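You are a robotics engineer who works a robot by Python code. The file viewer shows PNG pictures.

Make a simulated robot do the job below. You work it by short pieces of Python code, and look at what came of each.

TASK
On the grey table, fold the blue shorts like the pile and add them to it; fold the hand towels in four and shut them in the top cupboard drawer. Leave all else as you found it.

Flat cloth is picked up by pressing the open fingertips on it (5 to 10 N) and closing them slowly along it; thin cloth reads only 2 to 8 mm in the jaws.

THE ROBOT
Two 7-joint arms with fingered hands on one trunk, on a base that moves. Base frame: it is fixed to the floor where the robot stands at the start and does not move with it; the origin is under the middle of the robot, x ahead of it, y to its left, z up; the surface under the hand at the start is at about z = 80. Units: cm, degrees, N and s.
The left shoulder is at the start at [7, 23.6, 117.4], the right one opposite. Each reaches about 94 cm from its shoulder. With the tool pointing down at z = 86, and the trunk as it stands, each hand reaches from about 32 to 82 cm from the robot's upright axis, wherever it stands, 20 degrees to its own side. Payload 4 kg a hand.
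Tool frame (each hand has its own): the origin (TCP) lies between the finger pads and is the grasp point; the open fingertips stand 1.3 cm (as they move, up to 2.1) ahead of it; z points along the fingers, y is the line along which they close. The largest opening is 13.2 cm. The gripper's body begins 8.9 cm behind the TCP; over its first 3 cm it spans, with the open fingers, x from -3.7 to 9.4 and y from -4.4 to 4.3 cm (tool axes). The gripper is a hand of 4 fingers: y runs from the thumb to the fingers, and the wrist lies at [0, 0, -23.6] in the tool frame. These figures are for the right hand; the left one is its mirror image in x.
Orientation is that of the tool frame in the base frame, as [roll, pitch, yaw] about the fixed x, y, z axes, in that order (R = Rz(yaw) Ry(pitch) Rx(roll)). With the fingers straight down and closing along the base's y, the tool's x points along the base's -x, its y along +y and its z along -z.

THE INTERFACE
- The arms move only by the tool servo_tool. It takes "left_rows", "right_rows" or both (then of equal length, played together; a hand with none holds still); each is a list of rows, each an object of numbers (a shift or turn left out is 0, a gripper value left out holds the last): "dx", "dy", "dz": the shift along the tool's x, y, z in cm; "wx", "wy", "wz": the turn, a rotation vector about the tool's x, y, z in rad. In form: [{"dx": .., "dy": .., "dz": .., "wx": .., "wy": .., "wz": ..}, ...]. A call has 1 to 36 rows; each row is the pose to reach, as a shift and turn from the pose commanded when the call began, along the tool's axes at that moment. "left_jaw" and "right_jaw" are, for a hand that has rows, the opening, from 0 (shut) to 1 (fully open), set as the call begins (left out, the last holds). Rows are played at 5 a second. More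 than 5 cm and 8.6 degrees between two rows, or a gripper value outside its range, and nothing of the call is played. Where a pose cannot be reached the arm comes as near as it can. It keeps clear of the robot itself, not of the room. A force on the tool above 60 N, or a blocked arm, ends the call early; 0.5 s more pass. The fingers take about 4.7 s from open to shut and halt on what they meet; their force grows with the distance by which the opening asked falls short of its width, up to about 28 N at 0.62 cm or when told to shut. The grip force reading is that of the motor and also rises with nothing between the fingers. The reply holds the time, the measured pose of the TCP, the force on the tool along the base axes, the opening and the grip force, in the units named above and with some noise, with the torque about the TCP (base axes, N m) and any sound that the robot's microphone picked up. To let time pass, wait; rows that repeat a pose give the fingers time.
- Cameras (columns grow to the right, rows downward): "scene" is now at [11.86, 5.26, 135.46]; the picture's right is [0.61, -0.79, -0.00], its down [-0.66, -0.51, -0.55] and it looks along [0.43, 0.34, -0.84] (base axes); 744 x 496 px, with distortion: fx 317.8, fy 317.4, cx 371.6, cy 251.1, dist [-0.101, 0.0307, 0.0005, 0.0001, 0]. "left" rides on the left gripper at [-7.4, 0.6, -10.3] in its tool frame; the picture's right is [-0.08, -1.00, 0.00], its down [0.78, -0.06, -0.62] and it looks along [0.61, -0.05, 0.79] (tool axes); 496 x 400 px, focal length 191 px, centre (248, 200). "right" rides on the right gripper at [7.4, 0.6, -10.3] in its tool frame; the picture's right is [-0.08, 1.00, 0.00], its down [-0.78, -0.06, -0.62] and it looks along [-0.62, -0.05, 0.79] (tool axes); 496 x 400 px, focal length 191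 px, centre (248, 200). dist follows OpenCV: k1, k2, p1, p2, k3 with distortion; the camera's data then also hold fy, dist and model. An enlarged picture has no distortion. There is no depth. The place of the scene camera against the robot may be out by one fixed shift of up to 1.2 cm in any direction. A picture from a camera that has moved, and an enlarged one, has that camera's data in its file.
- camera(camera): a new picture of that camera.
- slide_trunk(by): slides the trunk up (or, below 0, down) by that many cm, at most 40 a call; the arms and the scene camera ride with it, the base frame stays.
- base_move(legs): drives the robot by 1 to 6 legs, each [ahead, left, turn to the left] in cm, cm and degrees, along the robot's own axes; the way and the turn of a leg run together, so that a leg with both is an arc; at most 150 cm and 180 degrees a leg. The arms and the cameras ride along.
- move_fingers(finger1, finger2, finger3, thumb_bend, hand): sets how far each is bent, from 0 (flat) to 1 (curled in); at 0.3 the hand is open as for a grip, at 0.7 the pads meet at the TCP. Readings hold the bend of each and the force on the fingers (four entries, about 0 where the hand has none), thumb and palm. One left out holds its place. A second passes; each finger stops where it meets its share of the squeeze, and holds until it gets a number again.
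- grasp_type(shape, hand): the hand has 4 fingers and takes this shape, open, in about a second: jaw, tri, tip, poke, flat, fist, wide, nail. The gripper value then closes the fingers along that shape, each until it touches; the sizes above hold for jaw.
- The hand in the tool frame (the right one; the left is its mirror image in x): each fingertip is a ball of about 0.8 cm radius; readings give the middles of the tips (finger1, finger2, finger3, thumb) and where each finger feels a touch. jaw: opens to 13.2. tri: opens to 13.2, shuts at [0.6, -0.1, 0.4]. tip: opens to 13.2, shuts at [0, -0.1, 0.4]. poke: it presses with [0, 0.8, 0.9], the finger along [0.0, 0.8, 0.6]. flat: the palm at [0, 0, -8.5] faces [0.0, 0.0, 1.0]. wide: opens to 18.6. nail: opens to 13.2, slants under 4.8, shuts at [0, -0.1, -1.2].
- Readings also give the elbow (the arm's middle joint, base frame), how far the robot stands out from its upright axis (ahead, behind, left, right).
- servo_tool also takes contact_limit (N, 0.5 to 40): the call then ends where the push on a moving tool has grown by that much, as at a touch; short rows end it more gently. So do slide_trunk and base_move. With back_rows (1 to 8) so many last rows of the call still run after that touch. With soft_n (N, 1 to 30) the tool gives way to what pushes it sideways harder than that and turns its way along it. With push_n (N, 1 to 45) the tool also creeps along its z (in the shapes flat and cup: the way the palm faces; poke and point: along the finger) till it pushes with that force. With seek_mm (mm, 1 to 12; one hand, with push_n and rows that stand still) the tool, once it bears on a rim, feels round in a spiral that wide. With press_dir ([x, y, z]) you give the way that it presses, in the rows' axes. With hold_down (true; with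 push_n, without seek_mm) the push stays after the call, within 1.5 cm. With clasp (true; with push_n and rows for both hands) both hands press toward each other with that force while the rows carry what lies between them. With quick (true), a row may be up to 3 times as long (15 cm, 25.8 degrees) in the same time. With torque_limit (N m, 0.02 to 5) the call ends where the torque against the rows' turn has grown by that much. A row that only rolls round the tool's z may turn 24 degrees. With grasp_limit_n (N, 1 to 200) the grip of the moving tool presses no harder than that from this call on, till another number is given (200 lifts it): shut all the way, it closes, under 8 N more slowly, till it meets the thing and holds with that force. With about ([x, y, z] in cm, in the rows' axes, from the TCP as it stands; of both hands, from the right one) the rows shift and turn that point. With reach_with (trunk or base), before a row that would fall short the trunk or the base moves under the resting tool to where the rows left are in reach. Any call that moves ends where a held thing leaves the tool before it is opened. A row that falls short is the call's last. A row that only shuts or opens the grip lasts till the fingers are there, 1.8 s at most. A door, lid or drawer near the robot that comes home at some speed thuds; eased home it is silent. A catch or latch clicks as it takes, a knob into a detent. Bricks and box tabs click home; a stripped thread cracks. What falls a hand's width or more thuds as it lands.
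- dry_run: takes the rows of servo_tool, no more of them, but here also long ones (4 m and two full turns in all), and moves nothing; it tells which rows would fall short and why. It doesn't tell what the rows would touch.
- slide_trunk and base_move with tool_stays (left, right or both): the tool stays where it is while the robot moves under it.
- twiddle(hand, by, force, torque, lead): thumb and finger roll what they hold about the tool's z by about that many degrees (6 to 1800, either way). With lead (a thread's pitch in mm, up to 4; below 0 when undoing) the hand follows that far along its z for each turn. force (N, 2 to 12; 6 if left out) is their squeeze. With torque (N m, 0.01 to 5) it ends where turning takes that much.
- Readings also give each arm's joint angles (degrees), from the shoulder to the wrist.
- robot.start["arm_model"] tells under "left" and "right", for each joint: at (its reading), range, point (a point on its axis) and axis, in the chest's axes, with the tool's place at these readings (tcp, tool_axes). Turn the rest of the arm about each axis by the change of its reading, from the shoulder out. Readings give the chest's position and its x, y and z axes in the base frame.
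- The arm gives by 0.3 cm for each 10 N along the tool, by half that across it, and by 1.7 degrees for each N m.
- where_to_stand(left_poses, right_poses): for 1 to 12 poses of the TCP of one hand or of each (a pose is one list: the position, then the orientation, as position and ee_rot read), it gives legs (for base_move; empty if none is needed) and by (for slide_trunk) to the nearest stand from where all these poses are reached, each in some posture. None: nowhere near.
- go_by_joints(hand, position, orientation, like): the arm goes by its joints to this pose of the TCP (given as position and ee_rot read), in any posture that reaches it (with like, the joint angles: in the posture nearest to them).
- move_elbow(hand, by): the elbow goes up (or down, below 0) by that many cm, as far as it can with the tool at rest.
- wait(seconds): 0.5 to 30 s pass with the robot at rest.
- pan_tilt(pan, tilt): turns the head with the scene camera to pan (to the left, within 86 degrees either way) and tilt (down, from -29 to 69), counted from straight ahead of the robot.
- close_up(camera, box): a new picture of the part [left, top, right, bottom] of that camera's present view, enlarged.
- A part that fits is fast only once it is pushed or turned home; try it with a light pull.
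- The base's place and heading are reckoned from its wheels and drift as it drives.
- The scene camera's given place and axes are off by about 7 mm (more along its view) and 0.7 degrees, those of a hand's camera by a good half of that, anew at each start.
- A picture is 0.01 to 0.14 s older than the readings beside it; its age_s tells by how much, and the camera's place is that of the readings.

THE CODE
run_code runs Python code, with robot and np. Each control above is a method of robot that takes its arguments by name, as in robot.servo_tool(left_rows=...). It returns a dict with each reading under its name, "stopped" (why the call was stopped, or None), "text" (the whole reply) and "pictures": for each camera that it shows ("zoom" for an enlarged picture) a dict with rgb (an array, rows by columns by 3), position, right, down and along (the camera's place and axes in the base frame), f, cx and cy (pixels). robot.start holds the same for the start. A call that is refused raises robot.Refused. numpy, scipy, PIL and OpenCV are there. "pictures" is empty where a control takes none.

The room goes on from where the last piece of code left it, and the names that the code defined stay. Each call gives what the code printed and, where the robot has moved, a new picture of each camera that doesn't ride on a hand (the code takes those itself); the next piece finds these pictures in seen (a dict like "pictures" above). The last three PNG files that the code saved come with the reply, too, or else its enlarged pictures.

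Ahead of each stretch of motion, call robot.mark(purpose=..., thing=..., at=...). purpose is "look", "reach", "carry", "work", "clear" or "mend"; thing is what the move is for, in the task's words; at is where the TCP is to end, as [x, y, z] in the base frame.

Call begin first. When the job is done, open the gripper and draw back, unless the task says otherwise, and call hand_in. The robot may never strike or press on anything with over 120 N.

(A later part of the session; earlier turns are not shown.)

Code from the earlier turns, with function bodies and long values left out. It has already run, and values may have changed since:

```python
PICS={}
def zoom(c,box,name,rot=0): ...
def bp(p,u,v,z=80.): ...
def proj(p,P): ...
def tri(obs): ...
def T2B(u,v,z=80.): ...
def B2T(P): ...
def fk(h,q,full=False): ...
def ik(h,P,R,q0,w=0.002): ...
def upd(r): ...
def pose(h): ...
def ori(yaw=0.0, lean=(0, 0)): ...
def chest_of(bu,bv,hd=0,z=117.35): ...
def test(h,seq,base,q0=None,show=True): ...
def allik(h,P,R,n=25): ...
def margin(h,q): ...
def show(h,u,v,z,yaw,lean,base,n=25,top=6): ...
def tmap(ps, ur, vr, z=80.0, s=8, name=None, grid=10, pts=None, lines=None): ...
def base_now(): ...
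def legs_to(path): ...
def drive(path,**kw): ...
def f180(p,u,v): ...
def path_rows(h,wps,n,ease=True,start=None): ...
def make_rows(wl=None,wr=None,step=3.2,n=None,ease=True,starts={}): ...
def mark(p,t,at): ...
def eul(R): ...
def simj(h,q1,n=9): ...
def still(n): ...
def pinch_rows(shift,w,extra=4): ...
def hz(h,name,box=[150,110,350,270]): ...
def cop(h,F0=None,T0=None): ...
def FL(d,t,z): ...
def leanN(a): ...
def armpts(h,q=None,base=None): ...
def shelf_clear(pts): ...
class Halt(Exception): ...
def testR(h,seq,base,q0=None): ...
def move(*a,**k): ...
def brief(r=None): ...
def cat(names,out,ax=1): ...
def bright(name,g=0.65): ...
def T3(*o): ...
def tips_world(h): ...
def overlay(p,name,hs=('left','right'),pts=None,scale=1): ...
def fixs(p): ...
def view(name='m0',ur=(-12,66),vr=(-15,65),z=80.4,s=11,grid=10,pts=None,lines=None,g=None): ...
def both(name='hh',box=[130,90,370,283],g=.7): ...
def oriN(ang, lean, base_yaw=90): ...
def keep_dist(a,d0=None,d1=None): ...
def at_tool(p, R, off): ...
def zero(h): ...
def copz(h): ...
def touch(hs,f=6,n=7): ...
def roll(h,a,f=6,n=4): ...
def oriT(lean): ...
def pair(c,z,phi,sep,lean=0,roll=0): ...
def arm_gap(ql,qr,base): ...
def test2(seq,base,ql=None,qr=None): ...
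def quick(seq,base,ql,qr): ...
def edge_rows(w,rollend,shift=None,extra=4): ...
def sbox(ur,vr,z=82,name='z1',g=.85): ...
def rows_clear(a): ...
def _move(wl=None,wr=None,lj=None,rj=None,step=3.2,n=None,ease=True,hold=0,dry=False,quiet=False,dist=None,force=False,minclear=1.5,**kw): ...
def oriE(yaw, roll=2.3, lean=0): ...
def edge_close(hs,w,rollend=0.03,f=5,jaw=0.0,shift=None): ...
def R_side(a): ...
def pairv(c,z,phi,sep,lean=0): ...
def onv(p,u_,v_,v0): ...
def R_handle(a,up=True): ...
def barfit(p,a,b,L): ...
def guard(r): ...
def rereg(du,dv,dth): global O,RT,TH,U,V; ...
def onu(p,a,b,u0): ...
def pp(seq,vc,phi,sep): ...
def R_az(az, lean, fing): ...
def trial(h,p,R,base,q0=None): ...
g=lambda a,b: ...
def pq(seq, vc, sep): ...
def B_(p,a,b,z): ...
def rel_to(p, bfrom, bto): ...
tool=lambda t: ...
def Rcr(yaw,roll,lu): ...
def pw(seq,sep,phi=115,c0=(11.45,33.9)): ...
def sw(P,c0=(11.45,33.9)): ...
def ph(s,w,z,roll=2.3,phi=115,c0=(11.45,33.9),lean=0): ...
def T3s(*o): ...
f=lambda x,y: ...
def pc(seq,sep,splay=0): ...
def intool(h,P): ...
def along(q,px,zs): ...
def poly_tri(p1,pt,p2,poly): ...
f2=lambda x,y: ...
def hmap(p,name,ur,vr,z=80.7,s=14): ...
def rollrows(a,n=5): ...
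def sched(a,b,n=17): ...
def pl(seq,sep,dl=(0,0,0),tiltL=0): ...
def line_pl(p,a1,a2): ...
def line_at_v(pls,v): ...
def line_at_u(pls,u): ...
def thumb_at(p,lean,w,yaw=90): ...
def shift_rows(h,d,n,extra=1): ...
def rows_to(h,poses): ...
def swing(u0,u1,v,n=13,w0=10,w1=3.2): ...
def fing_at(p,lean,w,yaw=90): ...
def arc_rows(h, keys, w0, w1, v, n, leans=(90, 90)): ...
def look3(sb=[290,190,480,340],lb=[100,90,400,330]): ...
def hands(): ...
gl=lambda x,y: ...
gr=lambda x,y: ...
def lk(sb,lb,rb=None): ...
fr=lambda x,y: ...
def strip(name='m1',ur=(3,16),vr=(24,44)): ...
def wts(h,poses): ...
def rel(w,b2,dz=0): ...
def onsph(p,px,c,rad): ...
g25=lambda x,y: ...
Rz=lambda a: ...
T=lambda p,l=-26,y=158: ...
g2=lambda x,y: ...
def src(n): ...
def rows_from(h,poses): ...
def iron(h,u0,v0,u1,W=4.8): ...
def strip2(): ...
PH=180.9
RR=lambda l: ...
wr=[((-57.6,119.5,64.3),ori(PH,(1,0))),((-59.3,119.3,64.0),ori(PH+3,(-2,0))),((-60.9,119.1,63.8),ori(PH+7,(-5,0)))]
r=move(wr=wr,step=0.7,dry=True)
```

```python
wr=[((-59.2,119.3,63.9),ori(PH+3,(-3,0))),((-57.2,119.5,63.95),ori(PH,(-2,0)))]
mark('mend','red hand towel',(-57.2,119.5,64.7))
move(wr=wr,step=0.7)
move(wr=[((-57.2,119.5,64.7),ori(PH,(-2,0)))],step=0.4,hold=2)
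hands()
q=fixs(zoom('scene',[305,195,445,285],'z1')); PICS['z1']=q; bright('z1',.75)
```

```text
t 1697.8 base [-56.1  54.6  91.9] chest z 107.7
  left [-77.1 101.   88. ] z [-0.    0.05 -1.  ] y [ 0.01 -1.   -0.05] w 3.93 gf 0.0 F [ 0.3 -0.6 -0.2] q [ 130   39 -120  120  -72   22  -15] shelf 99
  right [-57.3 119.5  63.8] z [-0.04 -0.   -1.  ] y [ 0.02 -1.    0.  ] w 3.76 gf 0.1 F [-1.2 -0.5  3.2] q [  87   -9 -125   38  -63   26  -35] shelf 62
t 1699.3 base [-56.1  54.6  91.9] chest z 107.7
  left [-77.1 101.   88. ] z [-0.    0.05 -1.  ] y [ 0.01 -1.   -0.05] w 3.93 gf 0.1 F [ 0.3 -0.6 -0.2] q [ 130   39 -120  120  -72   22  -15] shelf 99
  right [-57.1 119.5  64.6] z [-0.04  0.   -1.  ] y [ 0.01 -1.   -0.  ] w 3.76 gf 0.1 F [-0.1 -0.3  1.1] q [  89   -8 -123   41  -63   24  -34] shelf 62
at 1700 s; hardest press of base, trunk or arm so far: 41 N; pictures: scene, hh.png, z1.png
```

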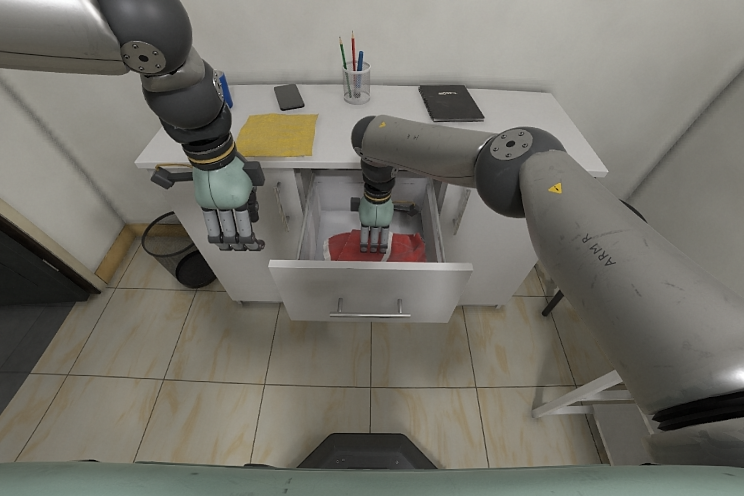

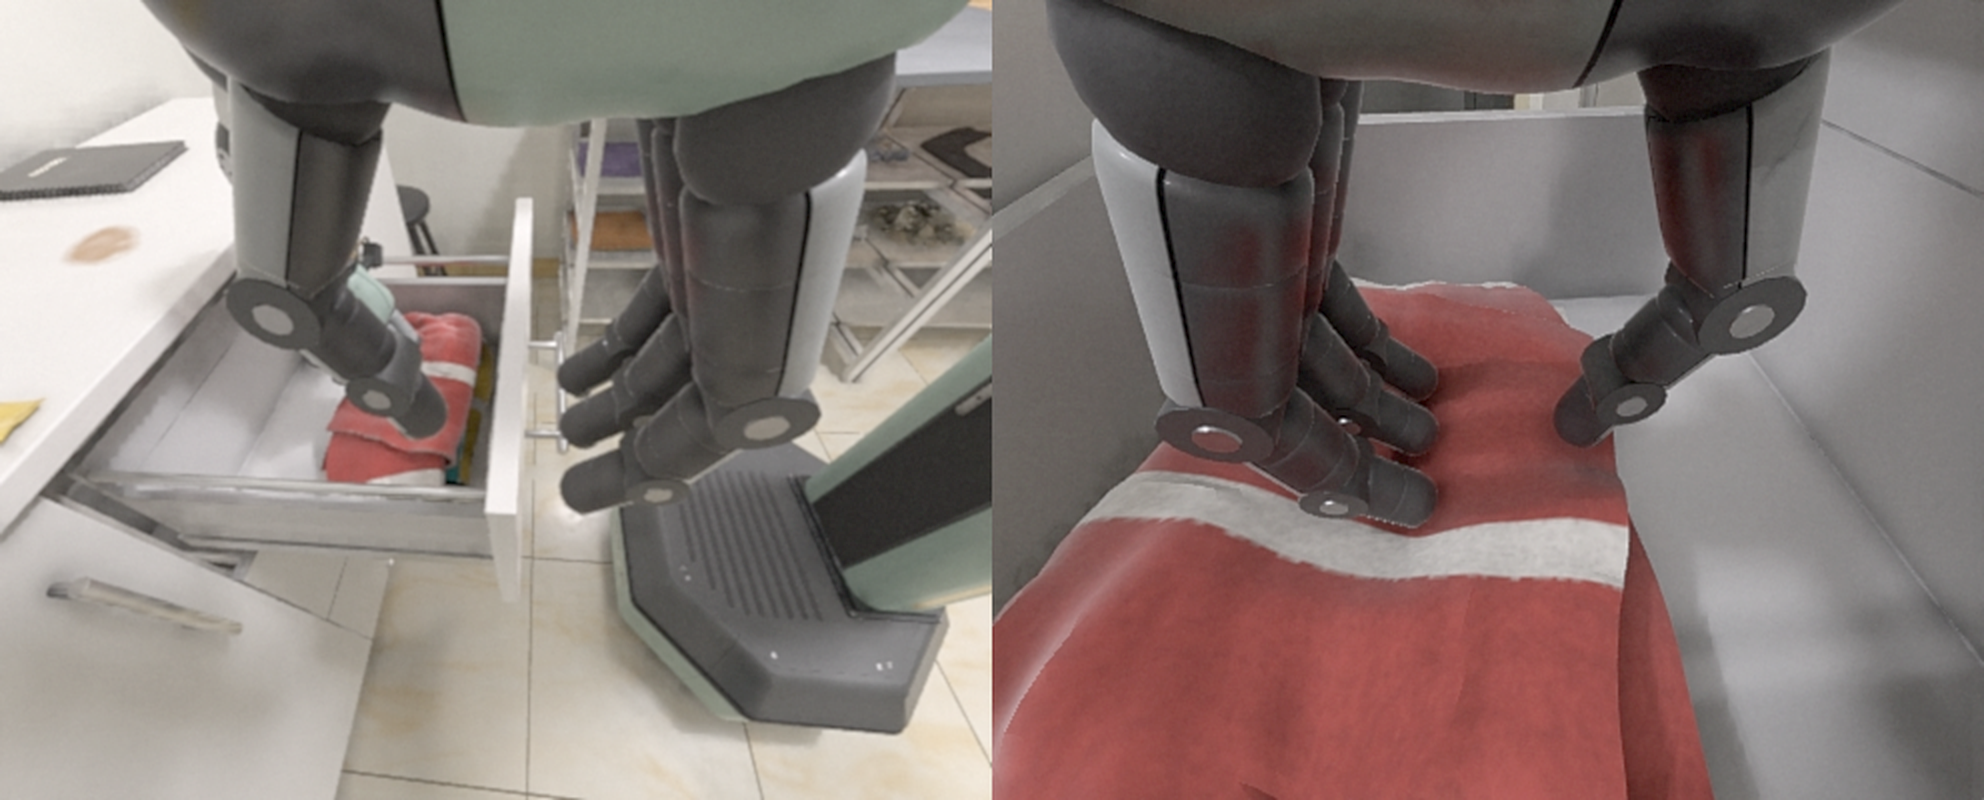

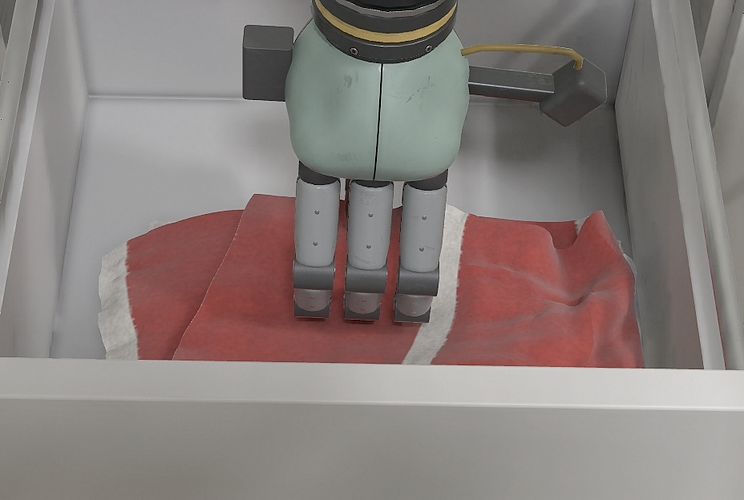

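```python
mark('mend','red hand towel',(-60.7,119.3,64.8))
move(wr=[((-59.2,119.4,64.85),ori(PH+2,(-3,0)))],step=0.6)
hands()
q=fixs(zoom('scene',[305,195,445,285],'z1')); PICS['z1']=q; bright('z1',.75)
```

```text
t 1701.1 base [-56.1  54.6  91.9] chest z 107.7
  left [-77.1 101.   88. ] z [-0.    0.05 -1.  ] y [ 0.01 -1.   -0.05] w 3.93 gf 0.1 F [ 0.3 -0.7 -0.2] q [ 130   39 -120  120  -72   22  -15] shelf 99
  right [-59.2 119.4  64.9] z [-0.05  0.   -1.  ] y [ 0.05 -1.   -0.  ] w 3.8 gf 0.0 F [ 0.8 -0.4  0.9] q [  88  -11 -125   37  -63   27  -35] shelf 62
at 1701 s; hardest press of base, trunk or arm so far: 41 N; pictures: scene, hh.png, z1.png
```

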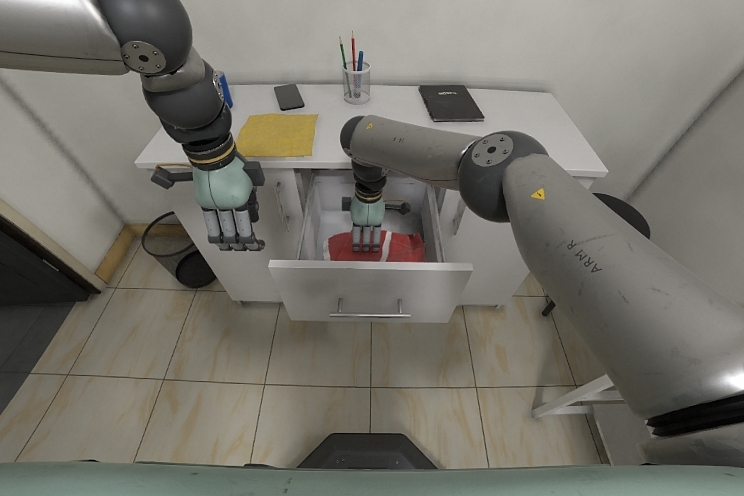

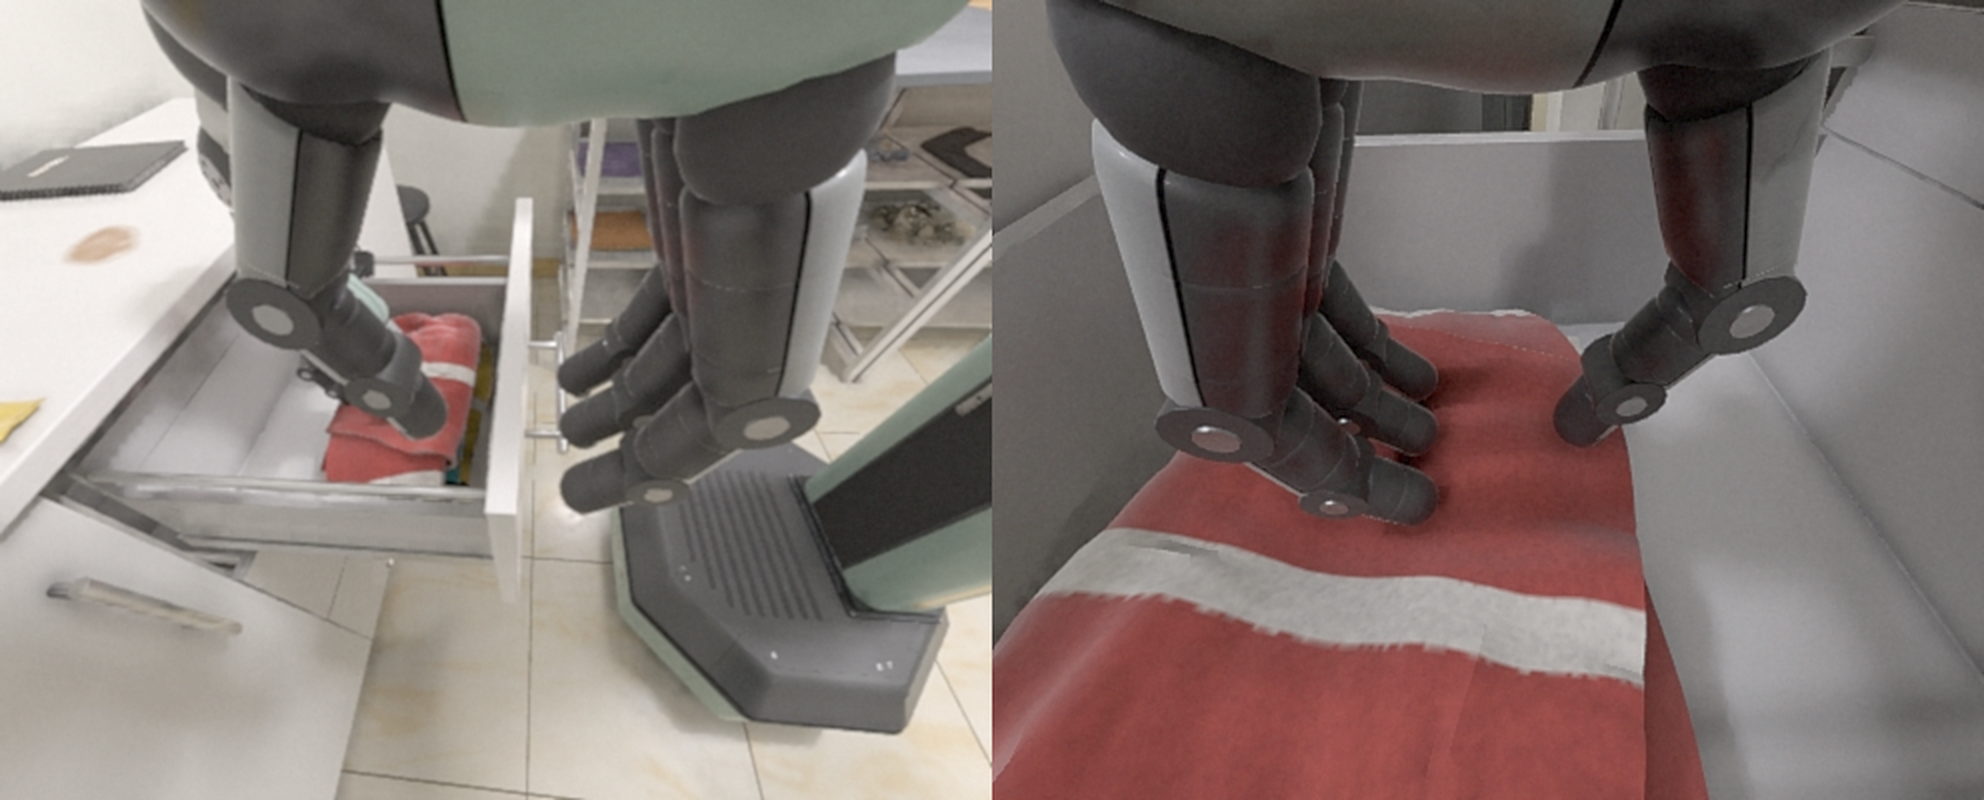

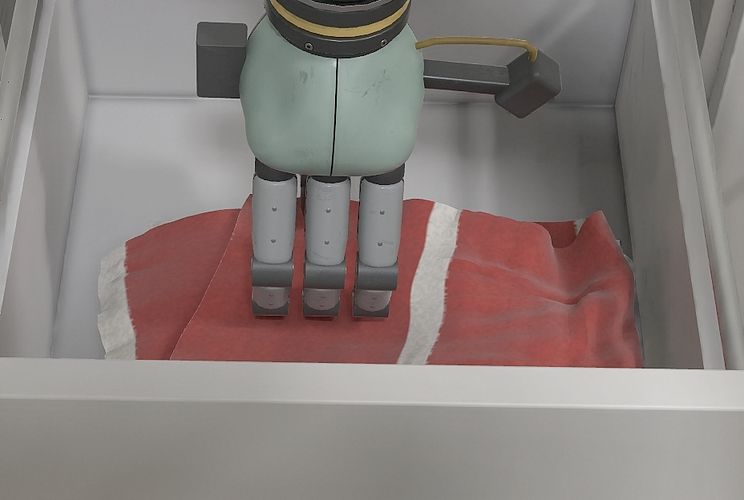

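```python
RH=ori(PH,(4,6)); LH=ori(PH,(-1,0))
wr=[((-58,118.5,67.8),ori(PH,(0,2))),((-52,113.5,68.8),ori(PH,(3,5))),((-49.3,111.9,68),RH),((-49.2,111.8,66.0),RH)]
wl=[((-75,107,87),ori(PH,(0,3))),((-67,114.5,82),ori(PH,(0,5))),((-61.5,118,72),ori(PH,(0,3))),((-60.3,119.3,65.2),LH)]
r=move(wl=wl,wr=wr,step=2.0,dry=True)
print(r['text'])
```

```text
dry 21 shelf 57.0 ['every row is in reach']
every row is in reach
left fingertips at the last pose, as now bent (base frame): [[-54.3, 89.4, 64.8], [-52.2, 90.2, 64.8], [-50.0, 91.0, 64.7], [-54.0, 95.4, 65.0]]
right fingertips at the last pose, as now bent (base frame): [[-37.3, 87.7, 65.4], [-39.4, 86.9, 65.2], [-41.5, 86.1, 64.9], [-41.3, 91.9, 66.0]]
at 1701 s; hardest press of base, trunk or arm so far: 41 N; pictures: scene
```

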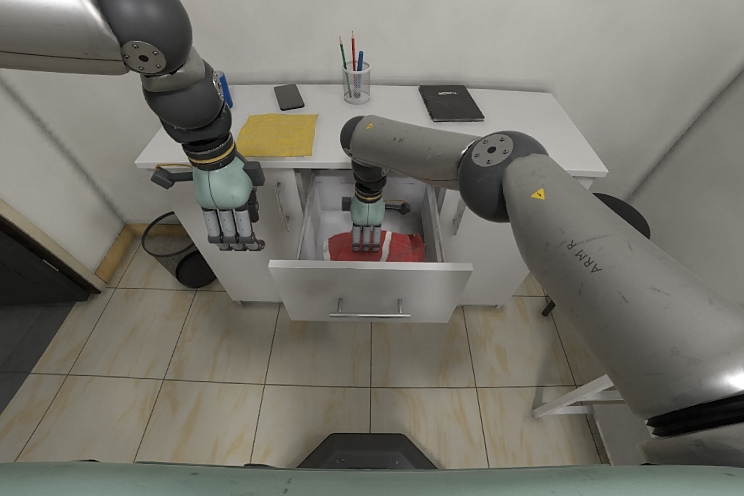

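```python
mark('mend','red hand towel',(-60.3,119.3,64.2))
move(wl=wl,wr=wr,step=2.0,rj=0.1)
zero('left'); zero('right')
r=guard(upd(robot.servo_tool(right_rows=still(8),push_n=5))); brief(r); print(copz('right'))
hands()
q=fixs(zoom('scene',[305,175,465,285],'z1')); PICS['z1']=q; bright('z1',.75)
```

```text
t 1706.9 base [-56.1  54.6  91.9] chest z 107.7
  left [-60.2 119.3  65.3] z [-0.02 -0.   -1.  ] y [ 0.02 -1.   -0.  ] w 3.93 gf 0.0 F [ 0.6 -0.5 -0.2] q [  96   -9 -139   50  -52   34  -22] shelf 93
  right [-49.2 111.8  66. ] z [ 0.07  0.11 -0.99] y [ 0.02 -0.99 -0.11] w 1.29 gf 0.1 F [ 0.6 -0.5  0.8] q [  95   13 -118   85  -66    0  -16] shelf 57
t 1708.8 base [-56.1  54.6  91.9] chest z 107.8
  left [-60.2 119.3  65.2] z [-0.02 -0.   -1.  ] y [ 0.02 -1.    0.  ] w 3.93 gf 0.1 F [ 0.2 -0.5 -0.4] q [  95   -9 -139   50  -52   34  -23] shelf 93
  right [-49.2 111.8  65.3] z [ 0.07  0.11 -0.99] y [ 0.02 -0.99 -0.11] w 1.29 gf 0.0 F [ 0.5 -0.6  1.5] q [  92   13 -115   83  -68   -2  -18] shelf 58
(array([ 0. ,  0. , -0.7]), array([-1.,  1.,  1.]), np.float64(0.9), np.float64(1.9))
at 1709 s; hardest press of base, trunk or arm so far: 41 N; pictures: scene, hh.png, z1.png
```

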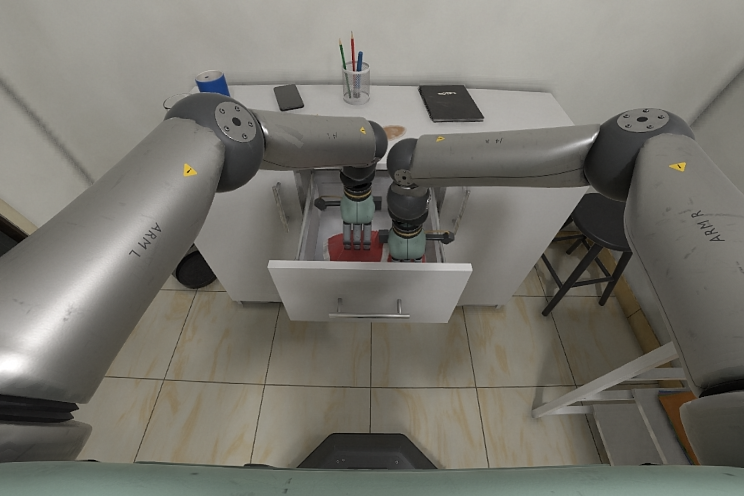

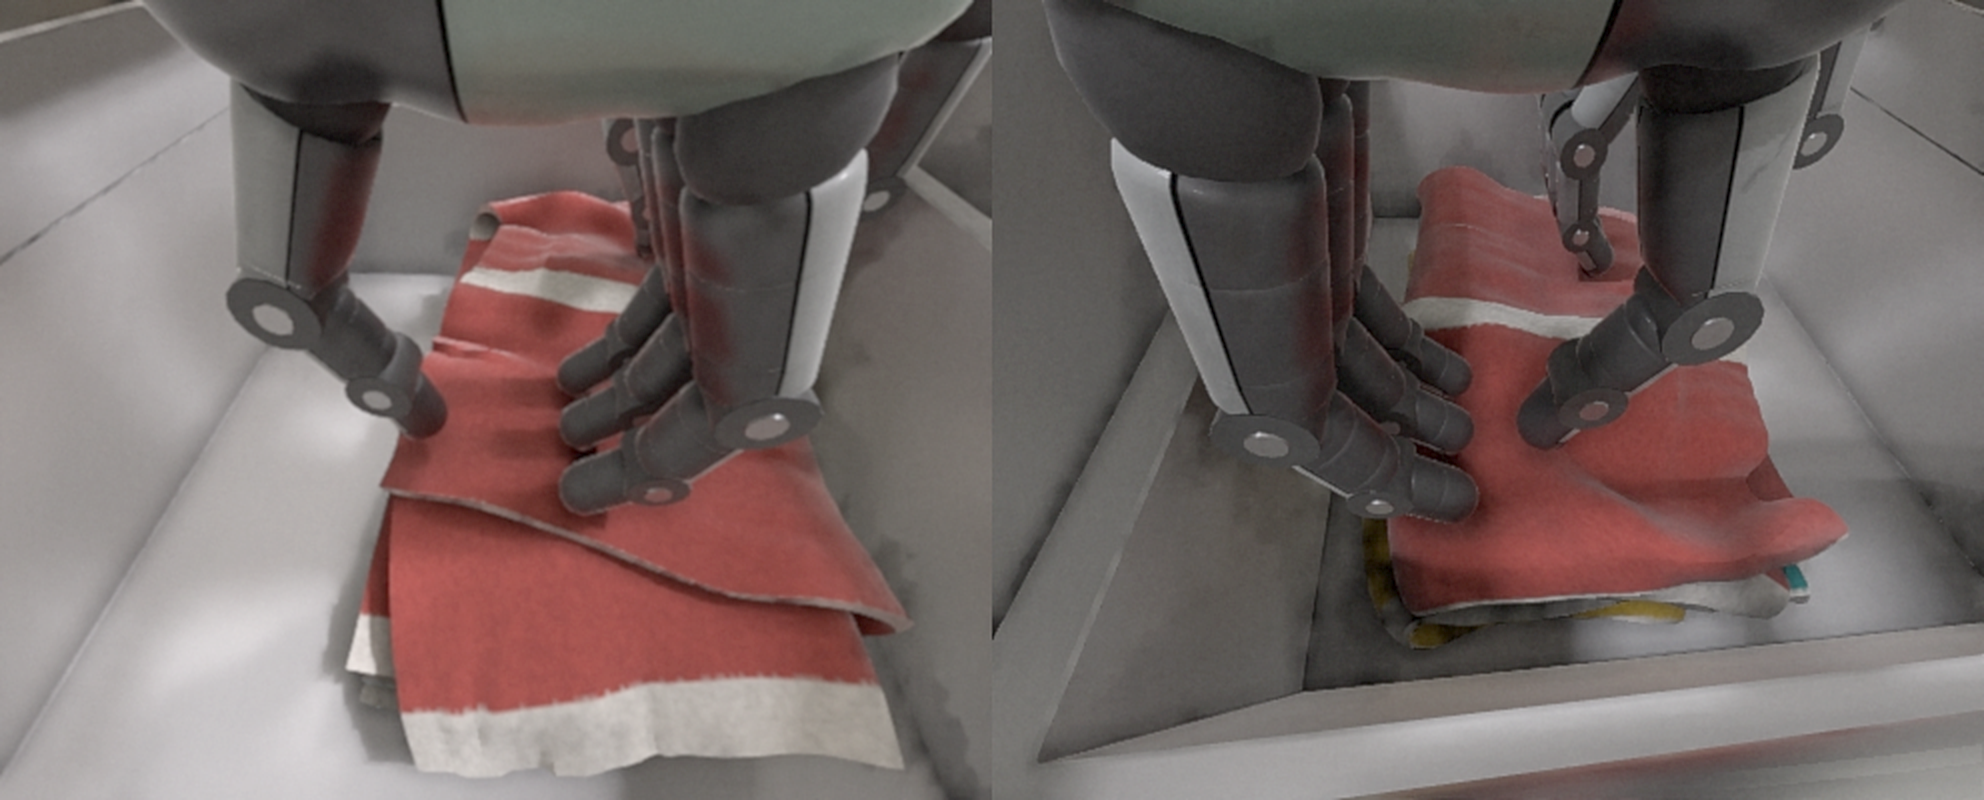

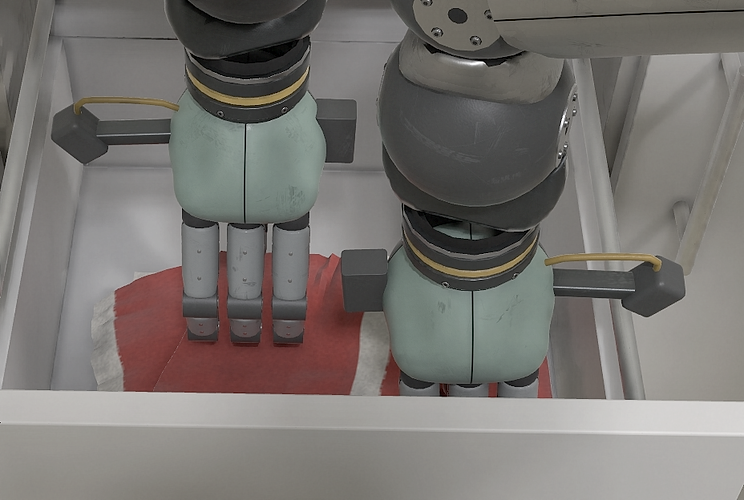

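```python
move(wl=[((-60.0,118.7,64.1),ori(PH,(-2,-1)))],wr=[((-49.2,111.8,64.3),ori(PH,(6.5,5)))],step=0.35,hold=2)
print(copz('left'),copz('right'))
hands()
```

```text
t 1709.5 base [-56.1  54.6  91.9] chest z 107.8 STOPPED: stopped in row 2 (left hand): the arm was blocked (arm near the other arm); the commanded pose is now the measured one
  left [-60.2 119.3  65.2] z [-0.02 -0.   -1.  ] y [ 0.02 -1.   -0.  ] w 3.93 gf 0.1 F [ 0.2 -0.5  0.1] q [  95   -9 -139   50  -52   33  -22] shelf 93
  right [-49.2 111.8  65.4] z [ 0.07  0.11 -0.99] y [ 0.02 -0.99 -0.11] w 1.32 gf 0.2 F [ 0.5 -0.2  1.3] q [  92   13 -115   84  -68   -3  -18] shelf 58
   | stopped in row 2 (left hand): the arm was blocked (arm near the other arm); the commanded pose is now the measured one
Traceback (most recent call last):
  File "code537", line 1, in <module>
    move(wl=[((-60.0,118.7,64.1),ori(PH,(-2,-1)))],wr=[((-49.2,111.8,64.3),ori(PH,(6.5,5)))],step=0.35,hold=2)
    ~~~~^^^^^^^^^^^^^^^^^^^^^^^^^^^^^^^^^^^^^^^^^^^^^^^^^^^^^^^^^^^^^^^^^^^^^^^^^^^^^^^^^^^^^^^^^^^^^^^^^^^^^^
  File "code38", line 5, in move
    return r if k.get('dry') else guard(r)
                                  ~~~~~^^^
  File "code133", line 3, in guard
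    if r.get('stopped') and 'changed by as much as was asked' not in s: raise Halt(r['stopped'])
                                                                        ^^^^^^^^^^^^^^^^^^^^^^^^
Halt: stopped in row 2 (left hand): the arm was blocked (arm near the other arm); the commanded pose is now the measured one
at 1710 s; hardest press of base, trunk or arm so far: 41 N; pictures: scene
```

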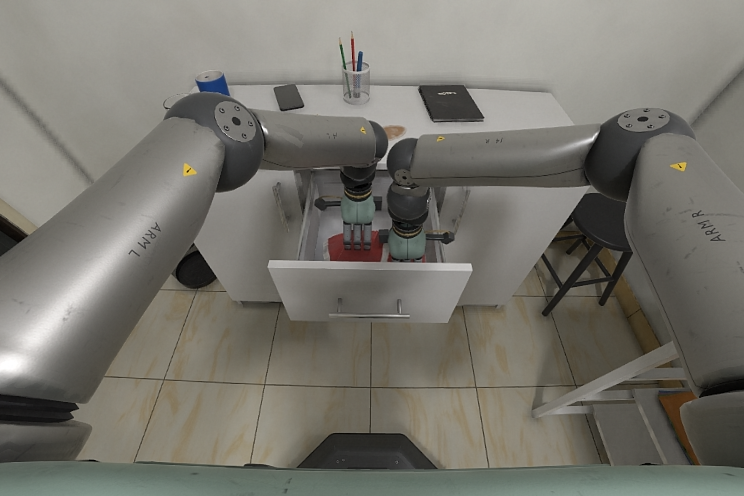

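```python
move(wl=[((-60.4,119.0,64.1),ori(PH,(1.5,-1)))],wr=[((-49.1,111.8,64.45),ori(PH,(4,6.5)))],step=0.35,hold=2)
print(copz('left'),copz('right'))
hands()
```

```text
t 1711.8 base [-56.1  54.6  91.9] chest z 107.8
  left [-60.4 119.   64.2] z [ 0.02 -0.02 -1.  ] y [ 0.01 -1.    0.02] w 2.94 gf 1.0 F [ 1.3 -1.   1.3] q [  90   -6 -128   45  -60   28  -33] shelf 94
  right [-49.2 111.8  64.5] z [ 0.07  0.11 -0.99] y [ 0.02 -0.99 -0.11] w 1.32 gf 0.1 F [ 0.2 -0.7  2.7] q [  91   13 -115   83  -68   -3  -19] shelf 58
(array([ 0.8,  0.5, -1.5]), array([-8.,  0., -1.]), np.float64(-0.4), np.float64(4.7)) (array([-0.2, -0. , -1.9]), array([ 0., -1.,  1.]), np.float64(-0.3), np.float64(-0.1))
at 1712 s; hardest press of base, trunk or arm so far: 41 N; pictures: scene, hh.png
```

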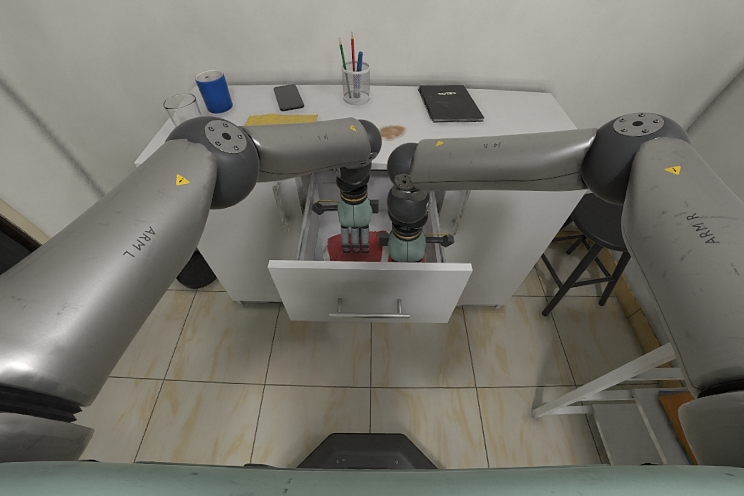

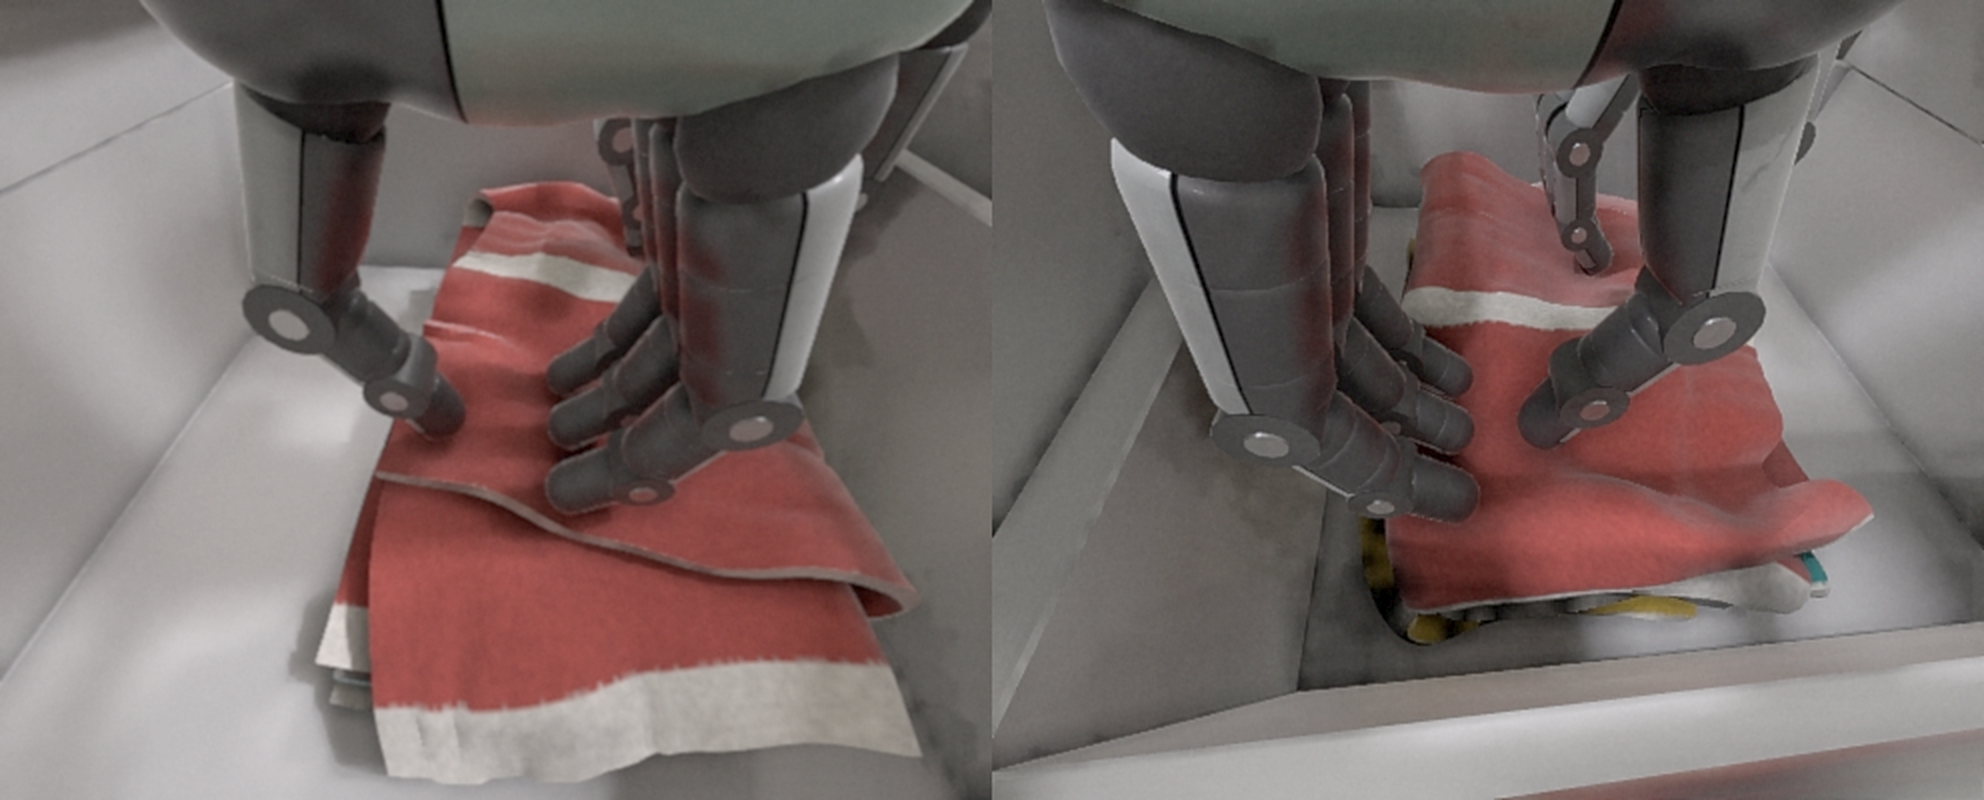

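```python
move(wl=[((-60.4,119.0,64.1),ori(PH,(1.5,-4)))],wr=[((-49.1,111.8,64.0),ori(PH,(4,6.5)))],step=0.3,hold=1,quiet=True)
print(copz('left'),copz('right'))
mark('mend','red hand towel',(-63.4,118.6,64.0))
move(wl=[((-62.0,118.8,64.05),ori(PH+4,(0,-4))),((-63.4,118.6,64.0),ori(PH+8,(-2,-4)))],step=0.55)
print(copz('left'),copz('right'))
hands()
q=fixs(zoom('scene',[305,175,465,285],'z1')); PICS['z1']=q; bright('z1',.75)
```

```text
(array([-0.2,  0.7, -1.3]), array([0., 4., 1.]), np.float64(3.7), np.float64(-1.1)) (array([-0.6,  0.1, -3.4]), array([-2., -2.,  1.]), np.float64(-0.2), np.float64(0.5))
t 1716.7 base [-56.1  54.6  91.9] chest z 107.8
  left [-63.4 118.6  64. ] z [-0.03 -0.07 -1.  ] y [ 0.15 -0.99  0.06] w 2.77 gf 0.6 F [ 2.  -0.1  0.9] q [  89   -7 -130   40  -65   30  -30] shelf 95
  right [-49.  111.8  64. ] z [ 0.07  0.12 -0.99] y [ 0.02 -0.99 -0.11] w 1.39 gf 0.0 F [-0.4 -0.6  3.9] q [  91   13 -115   83  -67   -4  -19] shelf 58
(array([ 1.4, -0.2, -1.2]), array([-6.,  4., -2.]), np.float64(1.4), np.float64(5.7)) (array([-0.8, -0.3, -3.1]), array([-3.,  1.,  1.]), np.float64(0.7), np.float64(1.0))
at 1717 s; hardest press of base, trunk or arm so far: 41 N; pictures: scene, hh.png, z1.png
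```

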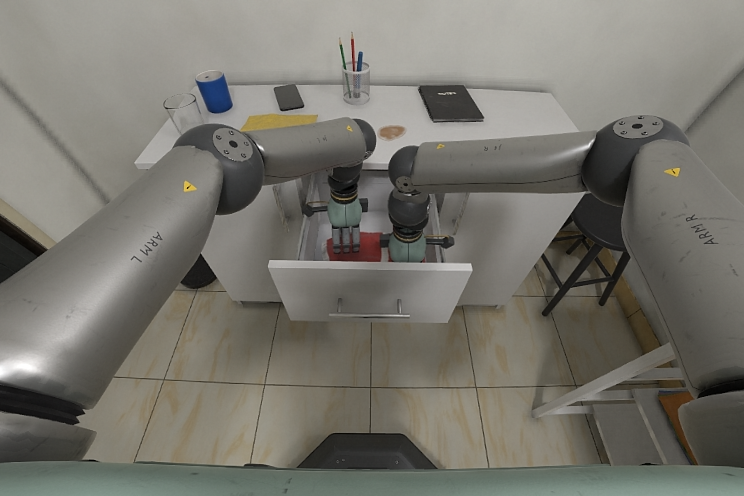

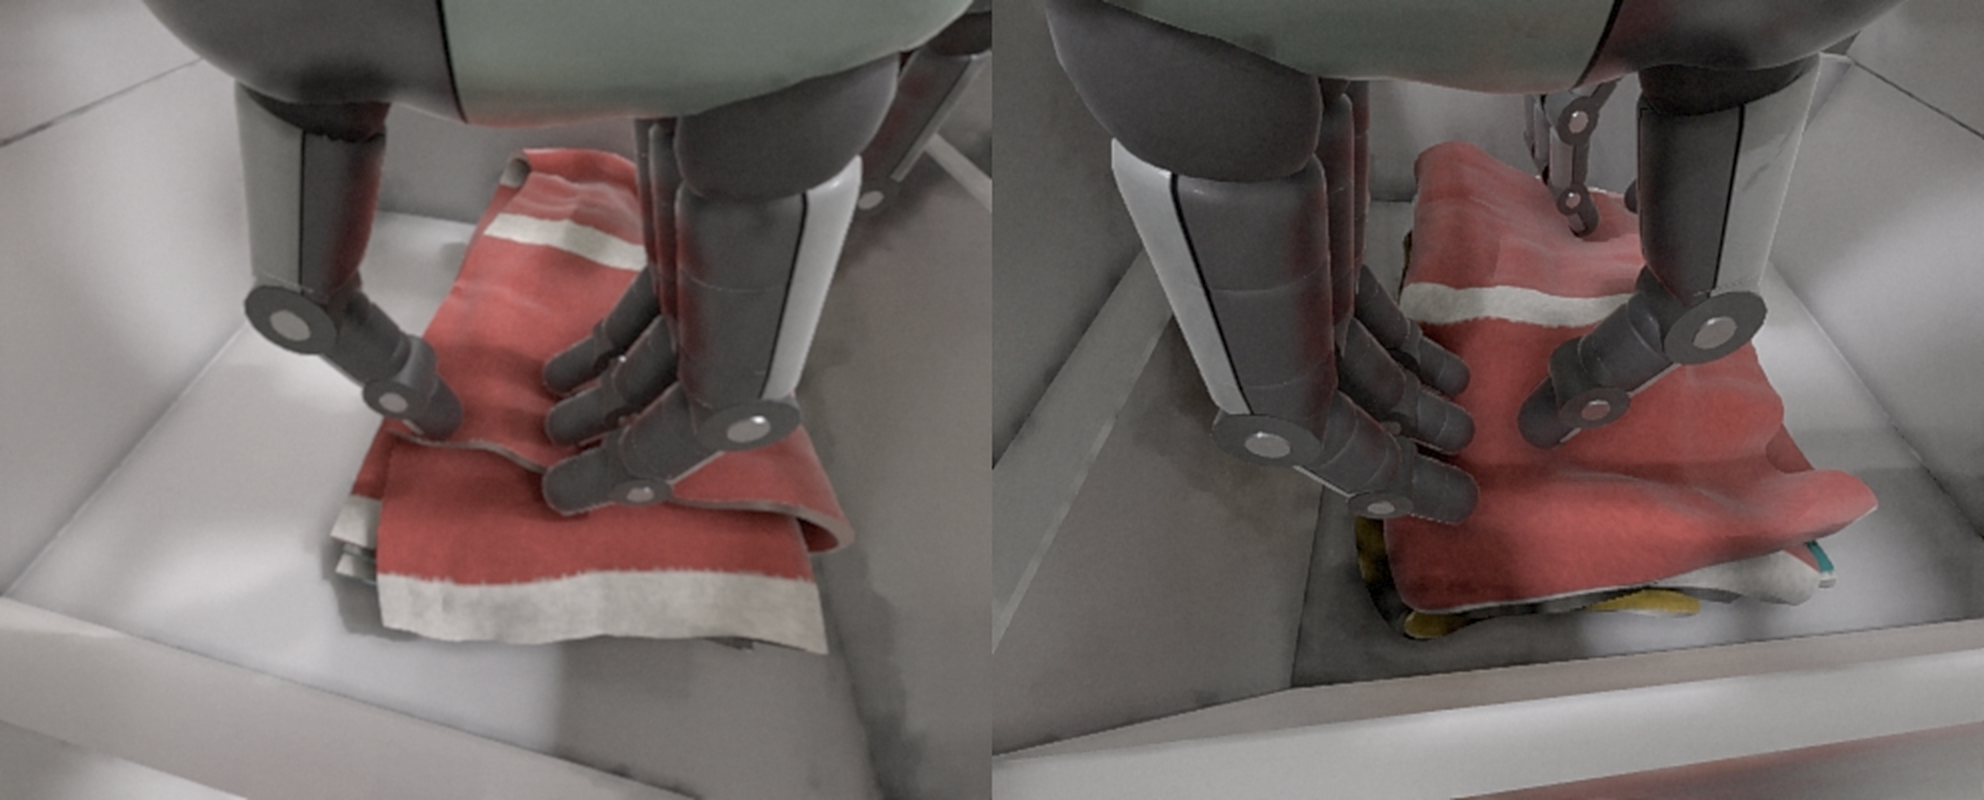

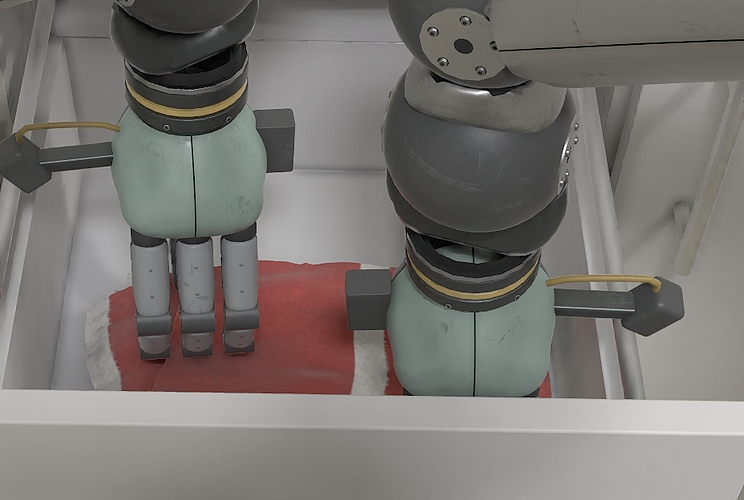

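```python
cl,cr=PICS['cl'],PICS['cr']
for nm,q,z in [('plain back',(392,433),62.6),('plain mid',(540,468),62.8),('plain front',(845,535),64),('white back',(383,625),61.3),('white front',(826,652),62),('lower white',(333,538),60.8),('stripe back',(485,228),64)]:
    print(nm,B2T(bp(cl,*f2(*q),z=z)).round(1))
tmap([cl],(-74,-40),(102,130),z=62.5,s=26,name='ma',grid=5); bright('ma',.8)
```

```text
plain back [-64.4 122.   62.6]
plain mid [-64.4 116.7  62.8]
plain front [-64.8 108.   64. ]
white back [-69.8 120.3  61.3]
white front [-67.6 107.8  62. ]
lower white [-67.8 123.   60.8]
stripe back [-53.  121.5  64. ]
at 1717 s; hardest press of base, trunk or arm so far: 41 N; pictures: ma.png
```

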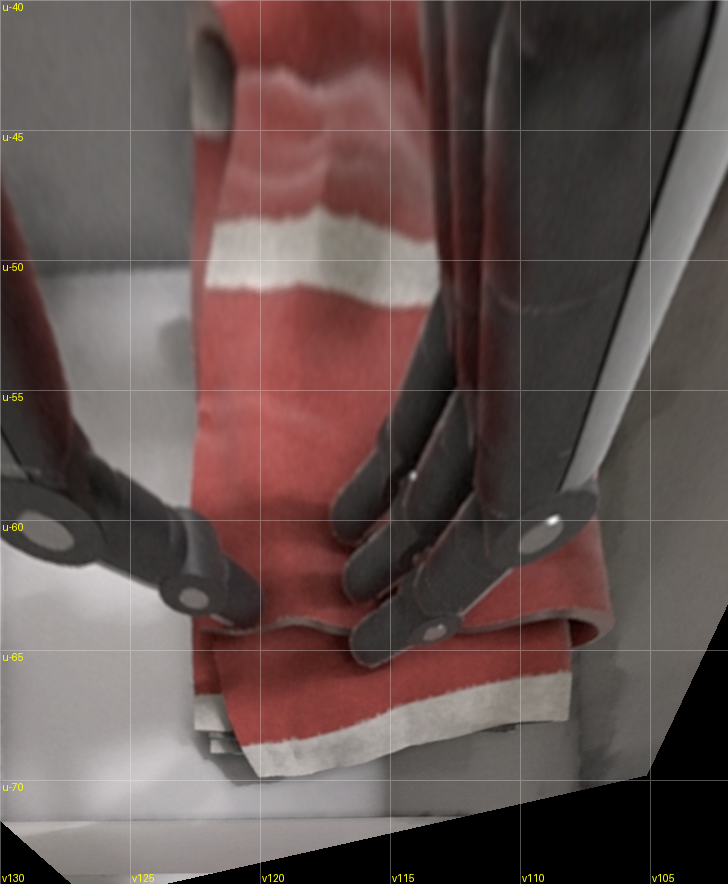

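```python
mark('clear','red hand towel',(-49,111,84))
wl=[((-63.6,118.4,68),ori(PH+6,(-2,-1))),((-66,115.5,77),ori(PH+3,(-1,3))),((-72,110,86),ori(PH,(0,3)))]
wr=[((-49.0,111.9,68),ori(PH,(4,6))),((-48.8,112,77),ori(PH,(3,6))),((-48.5,111,85),ori(PH,(2,6)))]
move(wl=wl,wr=wr,step=2.4)
hands()
cl,cr=PICS['cl'],PICS['cr']
q=fixs(zoom('scene',[290,190,460,330],'z1')); PICS['z1']=q; bright('z1',.8)
PUSH=lambda l:R_az(91,l,90)
wr=[((-48,101,87),ori(150,(0,18))),((-50,93.5,83),ori(112,(0,45))),((-55,95,75.5),PUSH(68)),((-56,98.5,73.8),PUSH(72)),((-56.5,129,73.5),PUSH(75))]
r=move(wr=wr,step=4,dry=True)
```

```text
t 1720.1 base [-56.1  54.6  91.9] chest z 107.8
  left [-72.  109.9  86. ] z [-0.    0.05 -1.  ] y [ 0.02 -1.   -0.05] w 3.7 gf 0.1 F [ 0.5 -0.7 -0.2] q [ 120   26 -117   98  -72   22  -21] shelf 98
  right [-48.5 111.   84.8] z [ 0.03  0.11 -0.99] y [ 0.02 -0.99 -0.11] w 1.25 gf 0.1 F [ 0.3 -0.4  0.4] q [ 119   18 -116   97  -70   19  -12] shelf 51
dry 26 shelf 45.8 ['right hand would fall short: row 9, 10, 11, 12, 13, 14, 15, 16, 17, 18, 19, 20, 21, 22 (row 9: joint 4 at its end (1 is at the shoulder); short by 0.8 cm and 4.0 degrees; another posture of the arm reaches the last pose; with reach_with the robot looks for a place from which the rows are in reach)']
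at 1720 s; hardest press of base, trunk or arm so far: 41 N; pictures: scene, hh.png, z1.png
```

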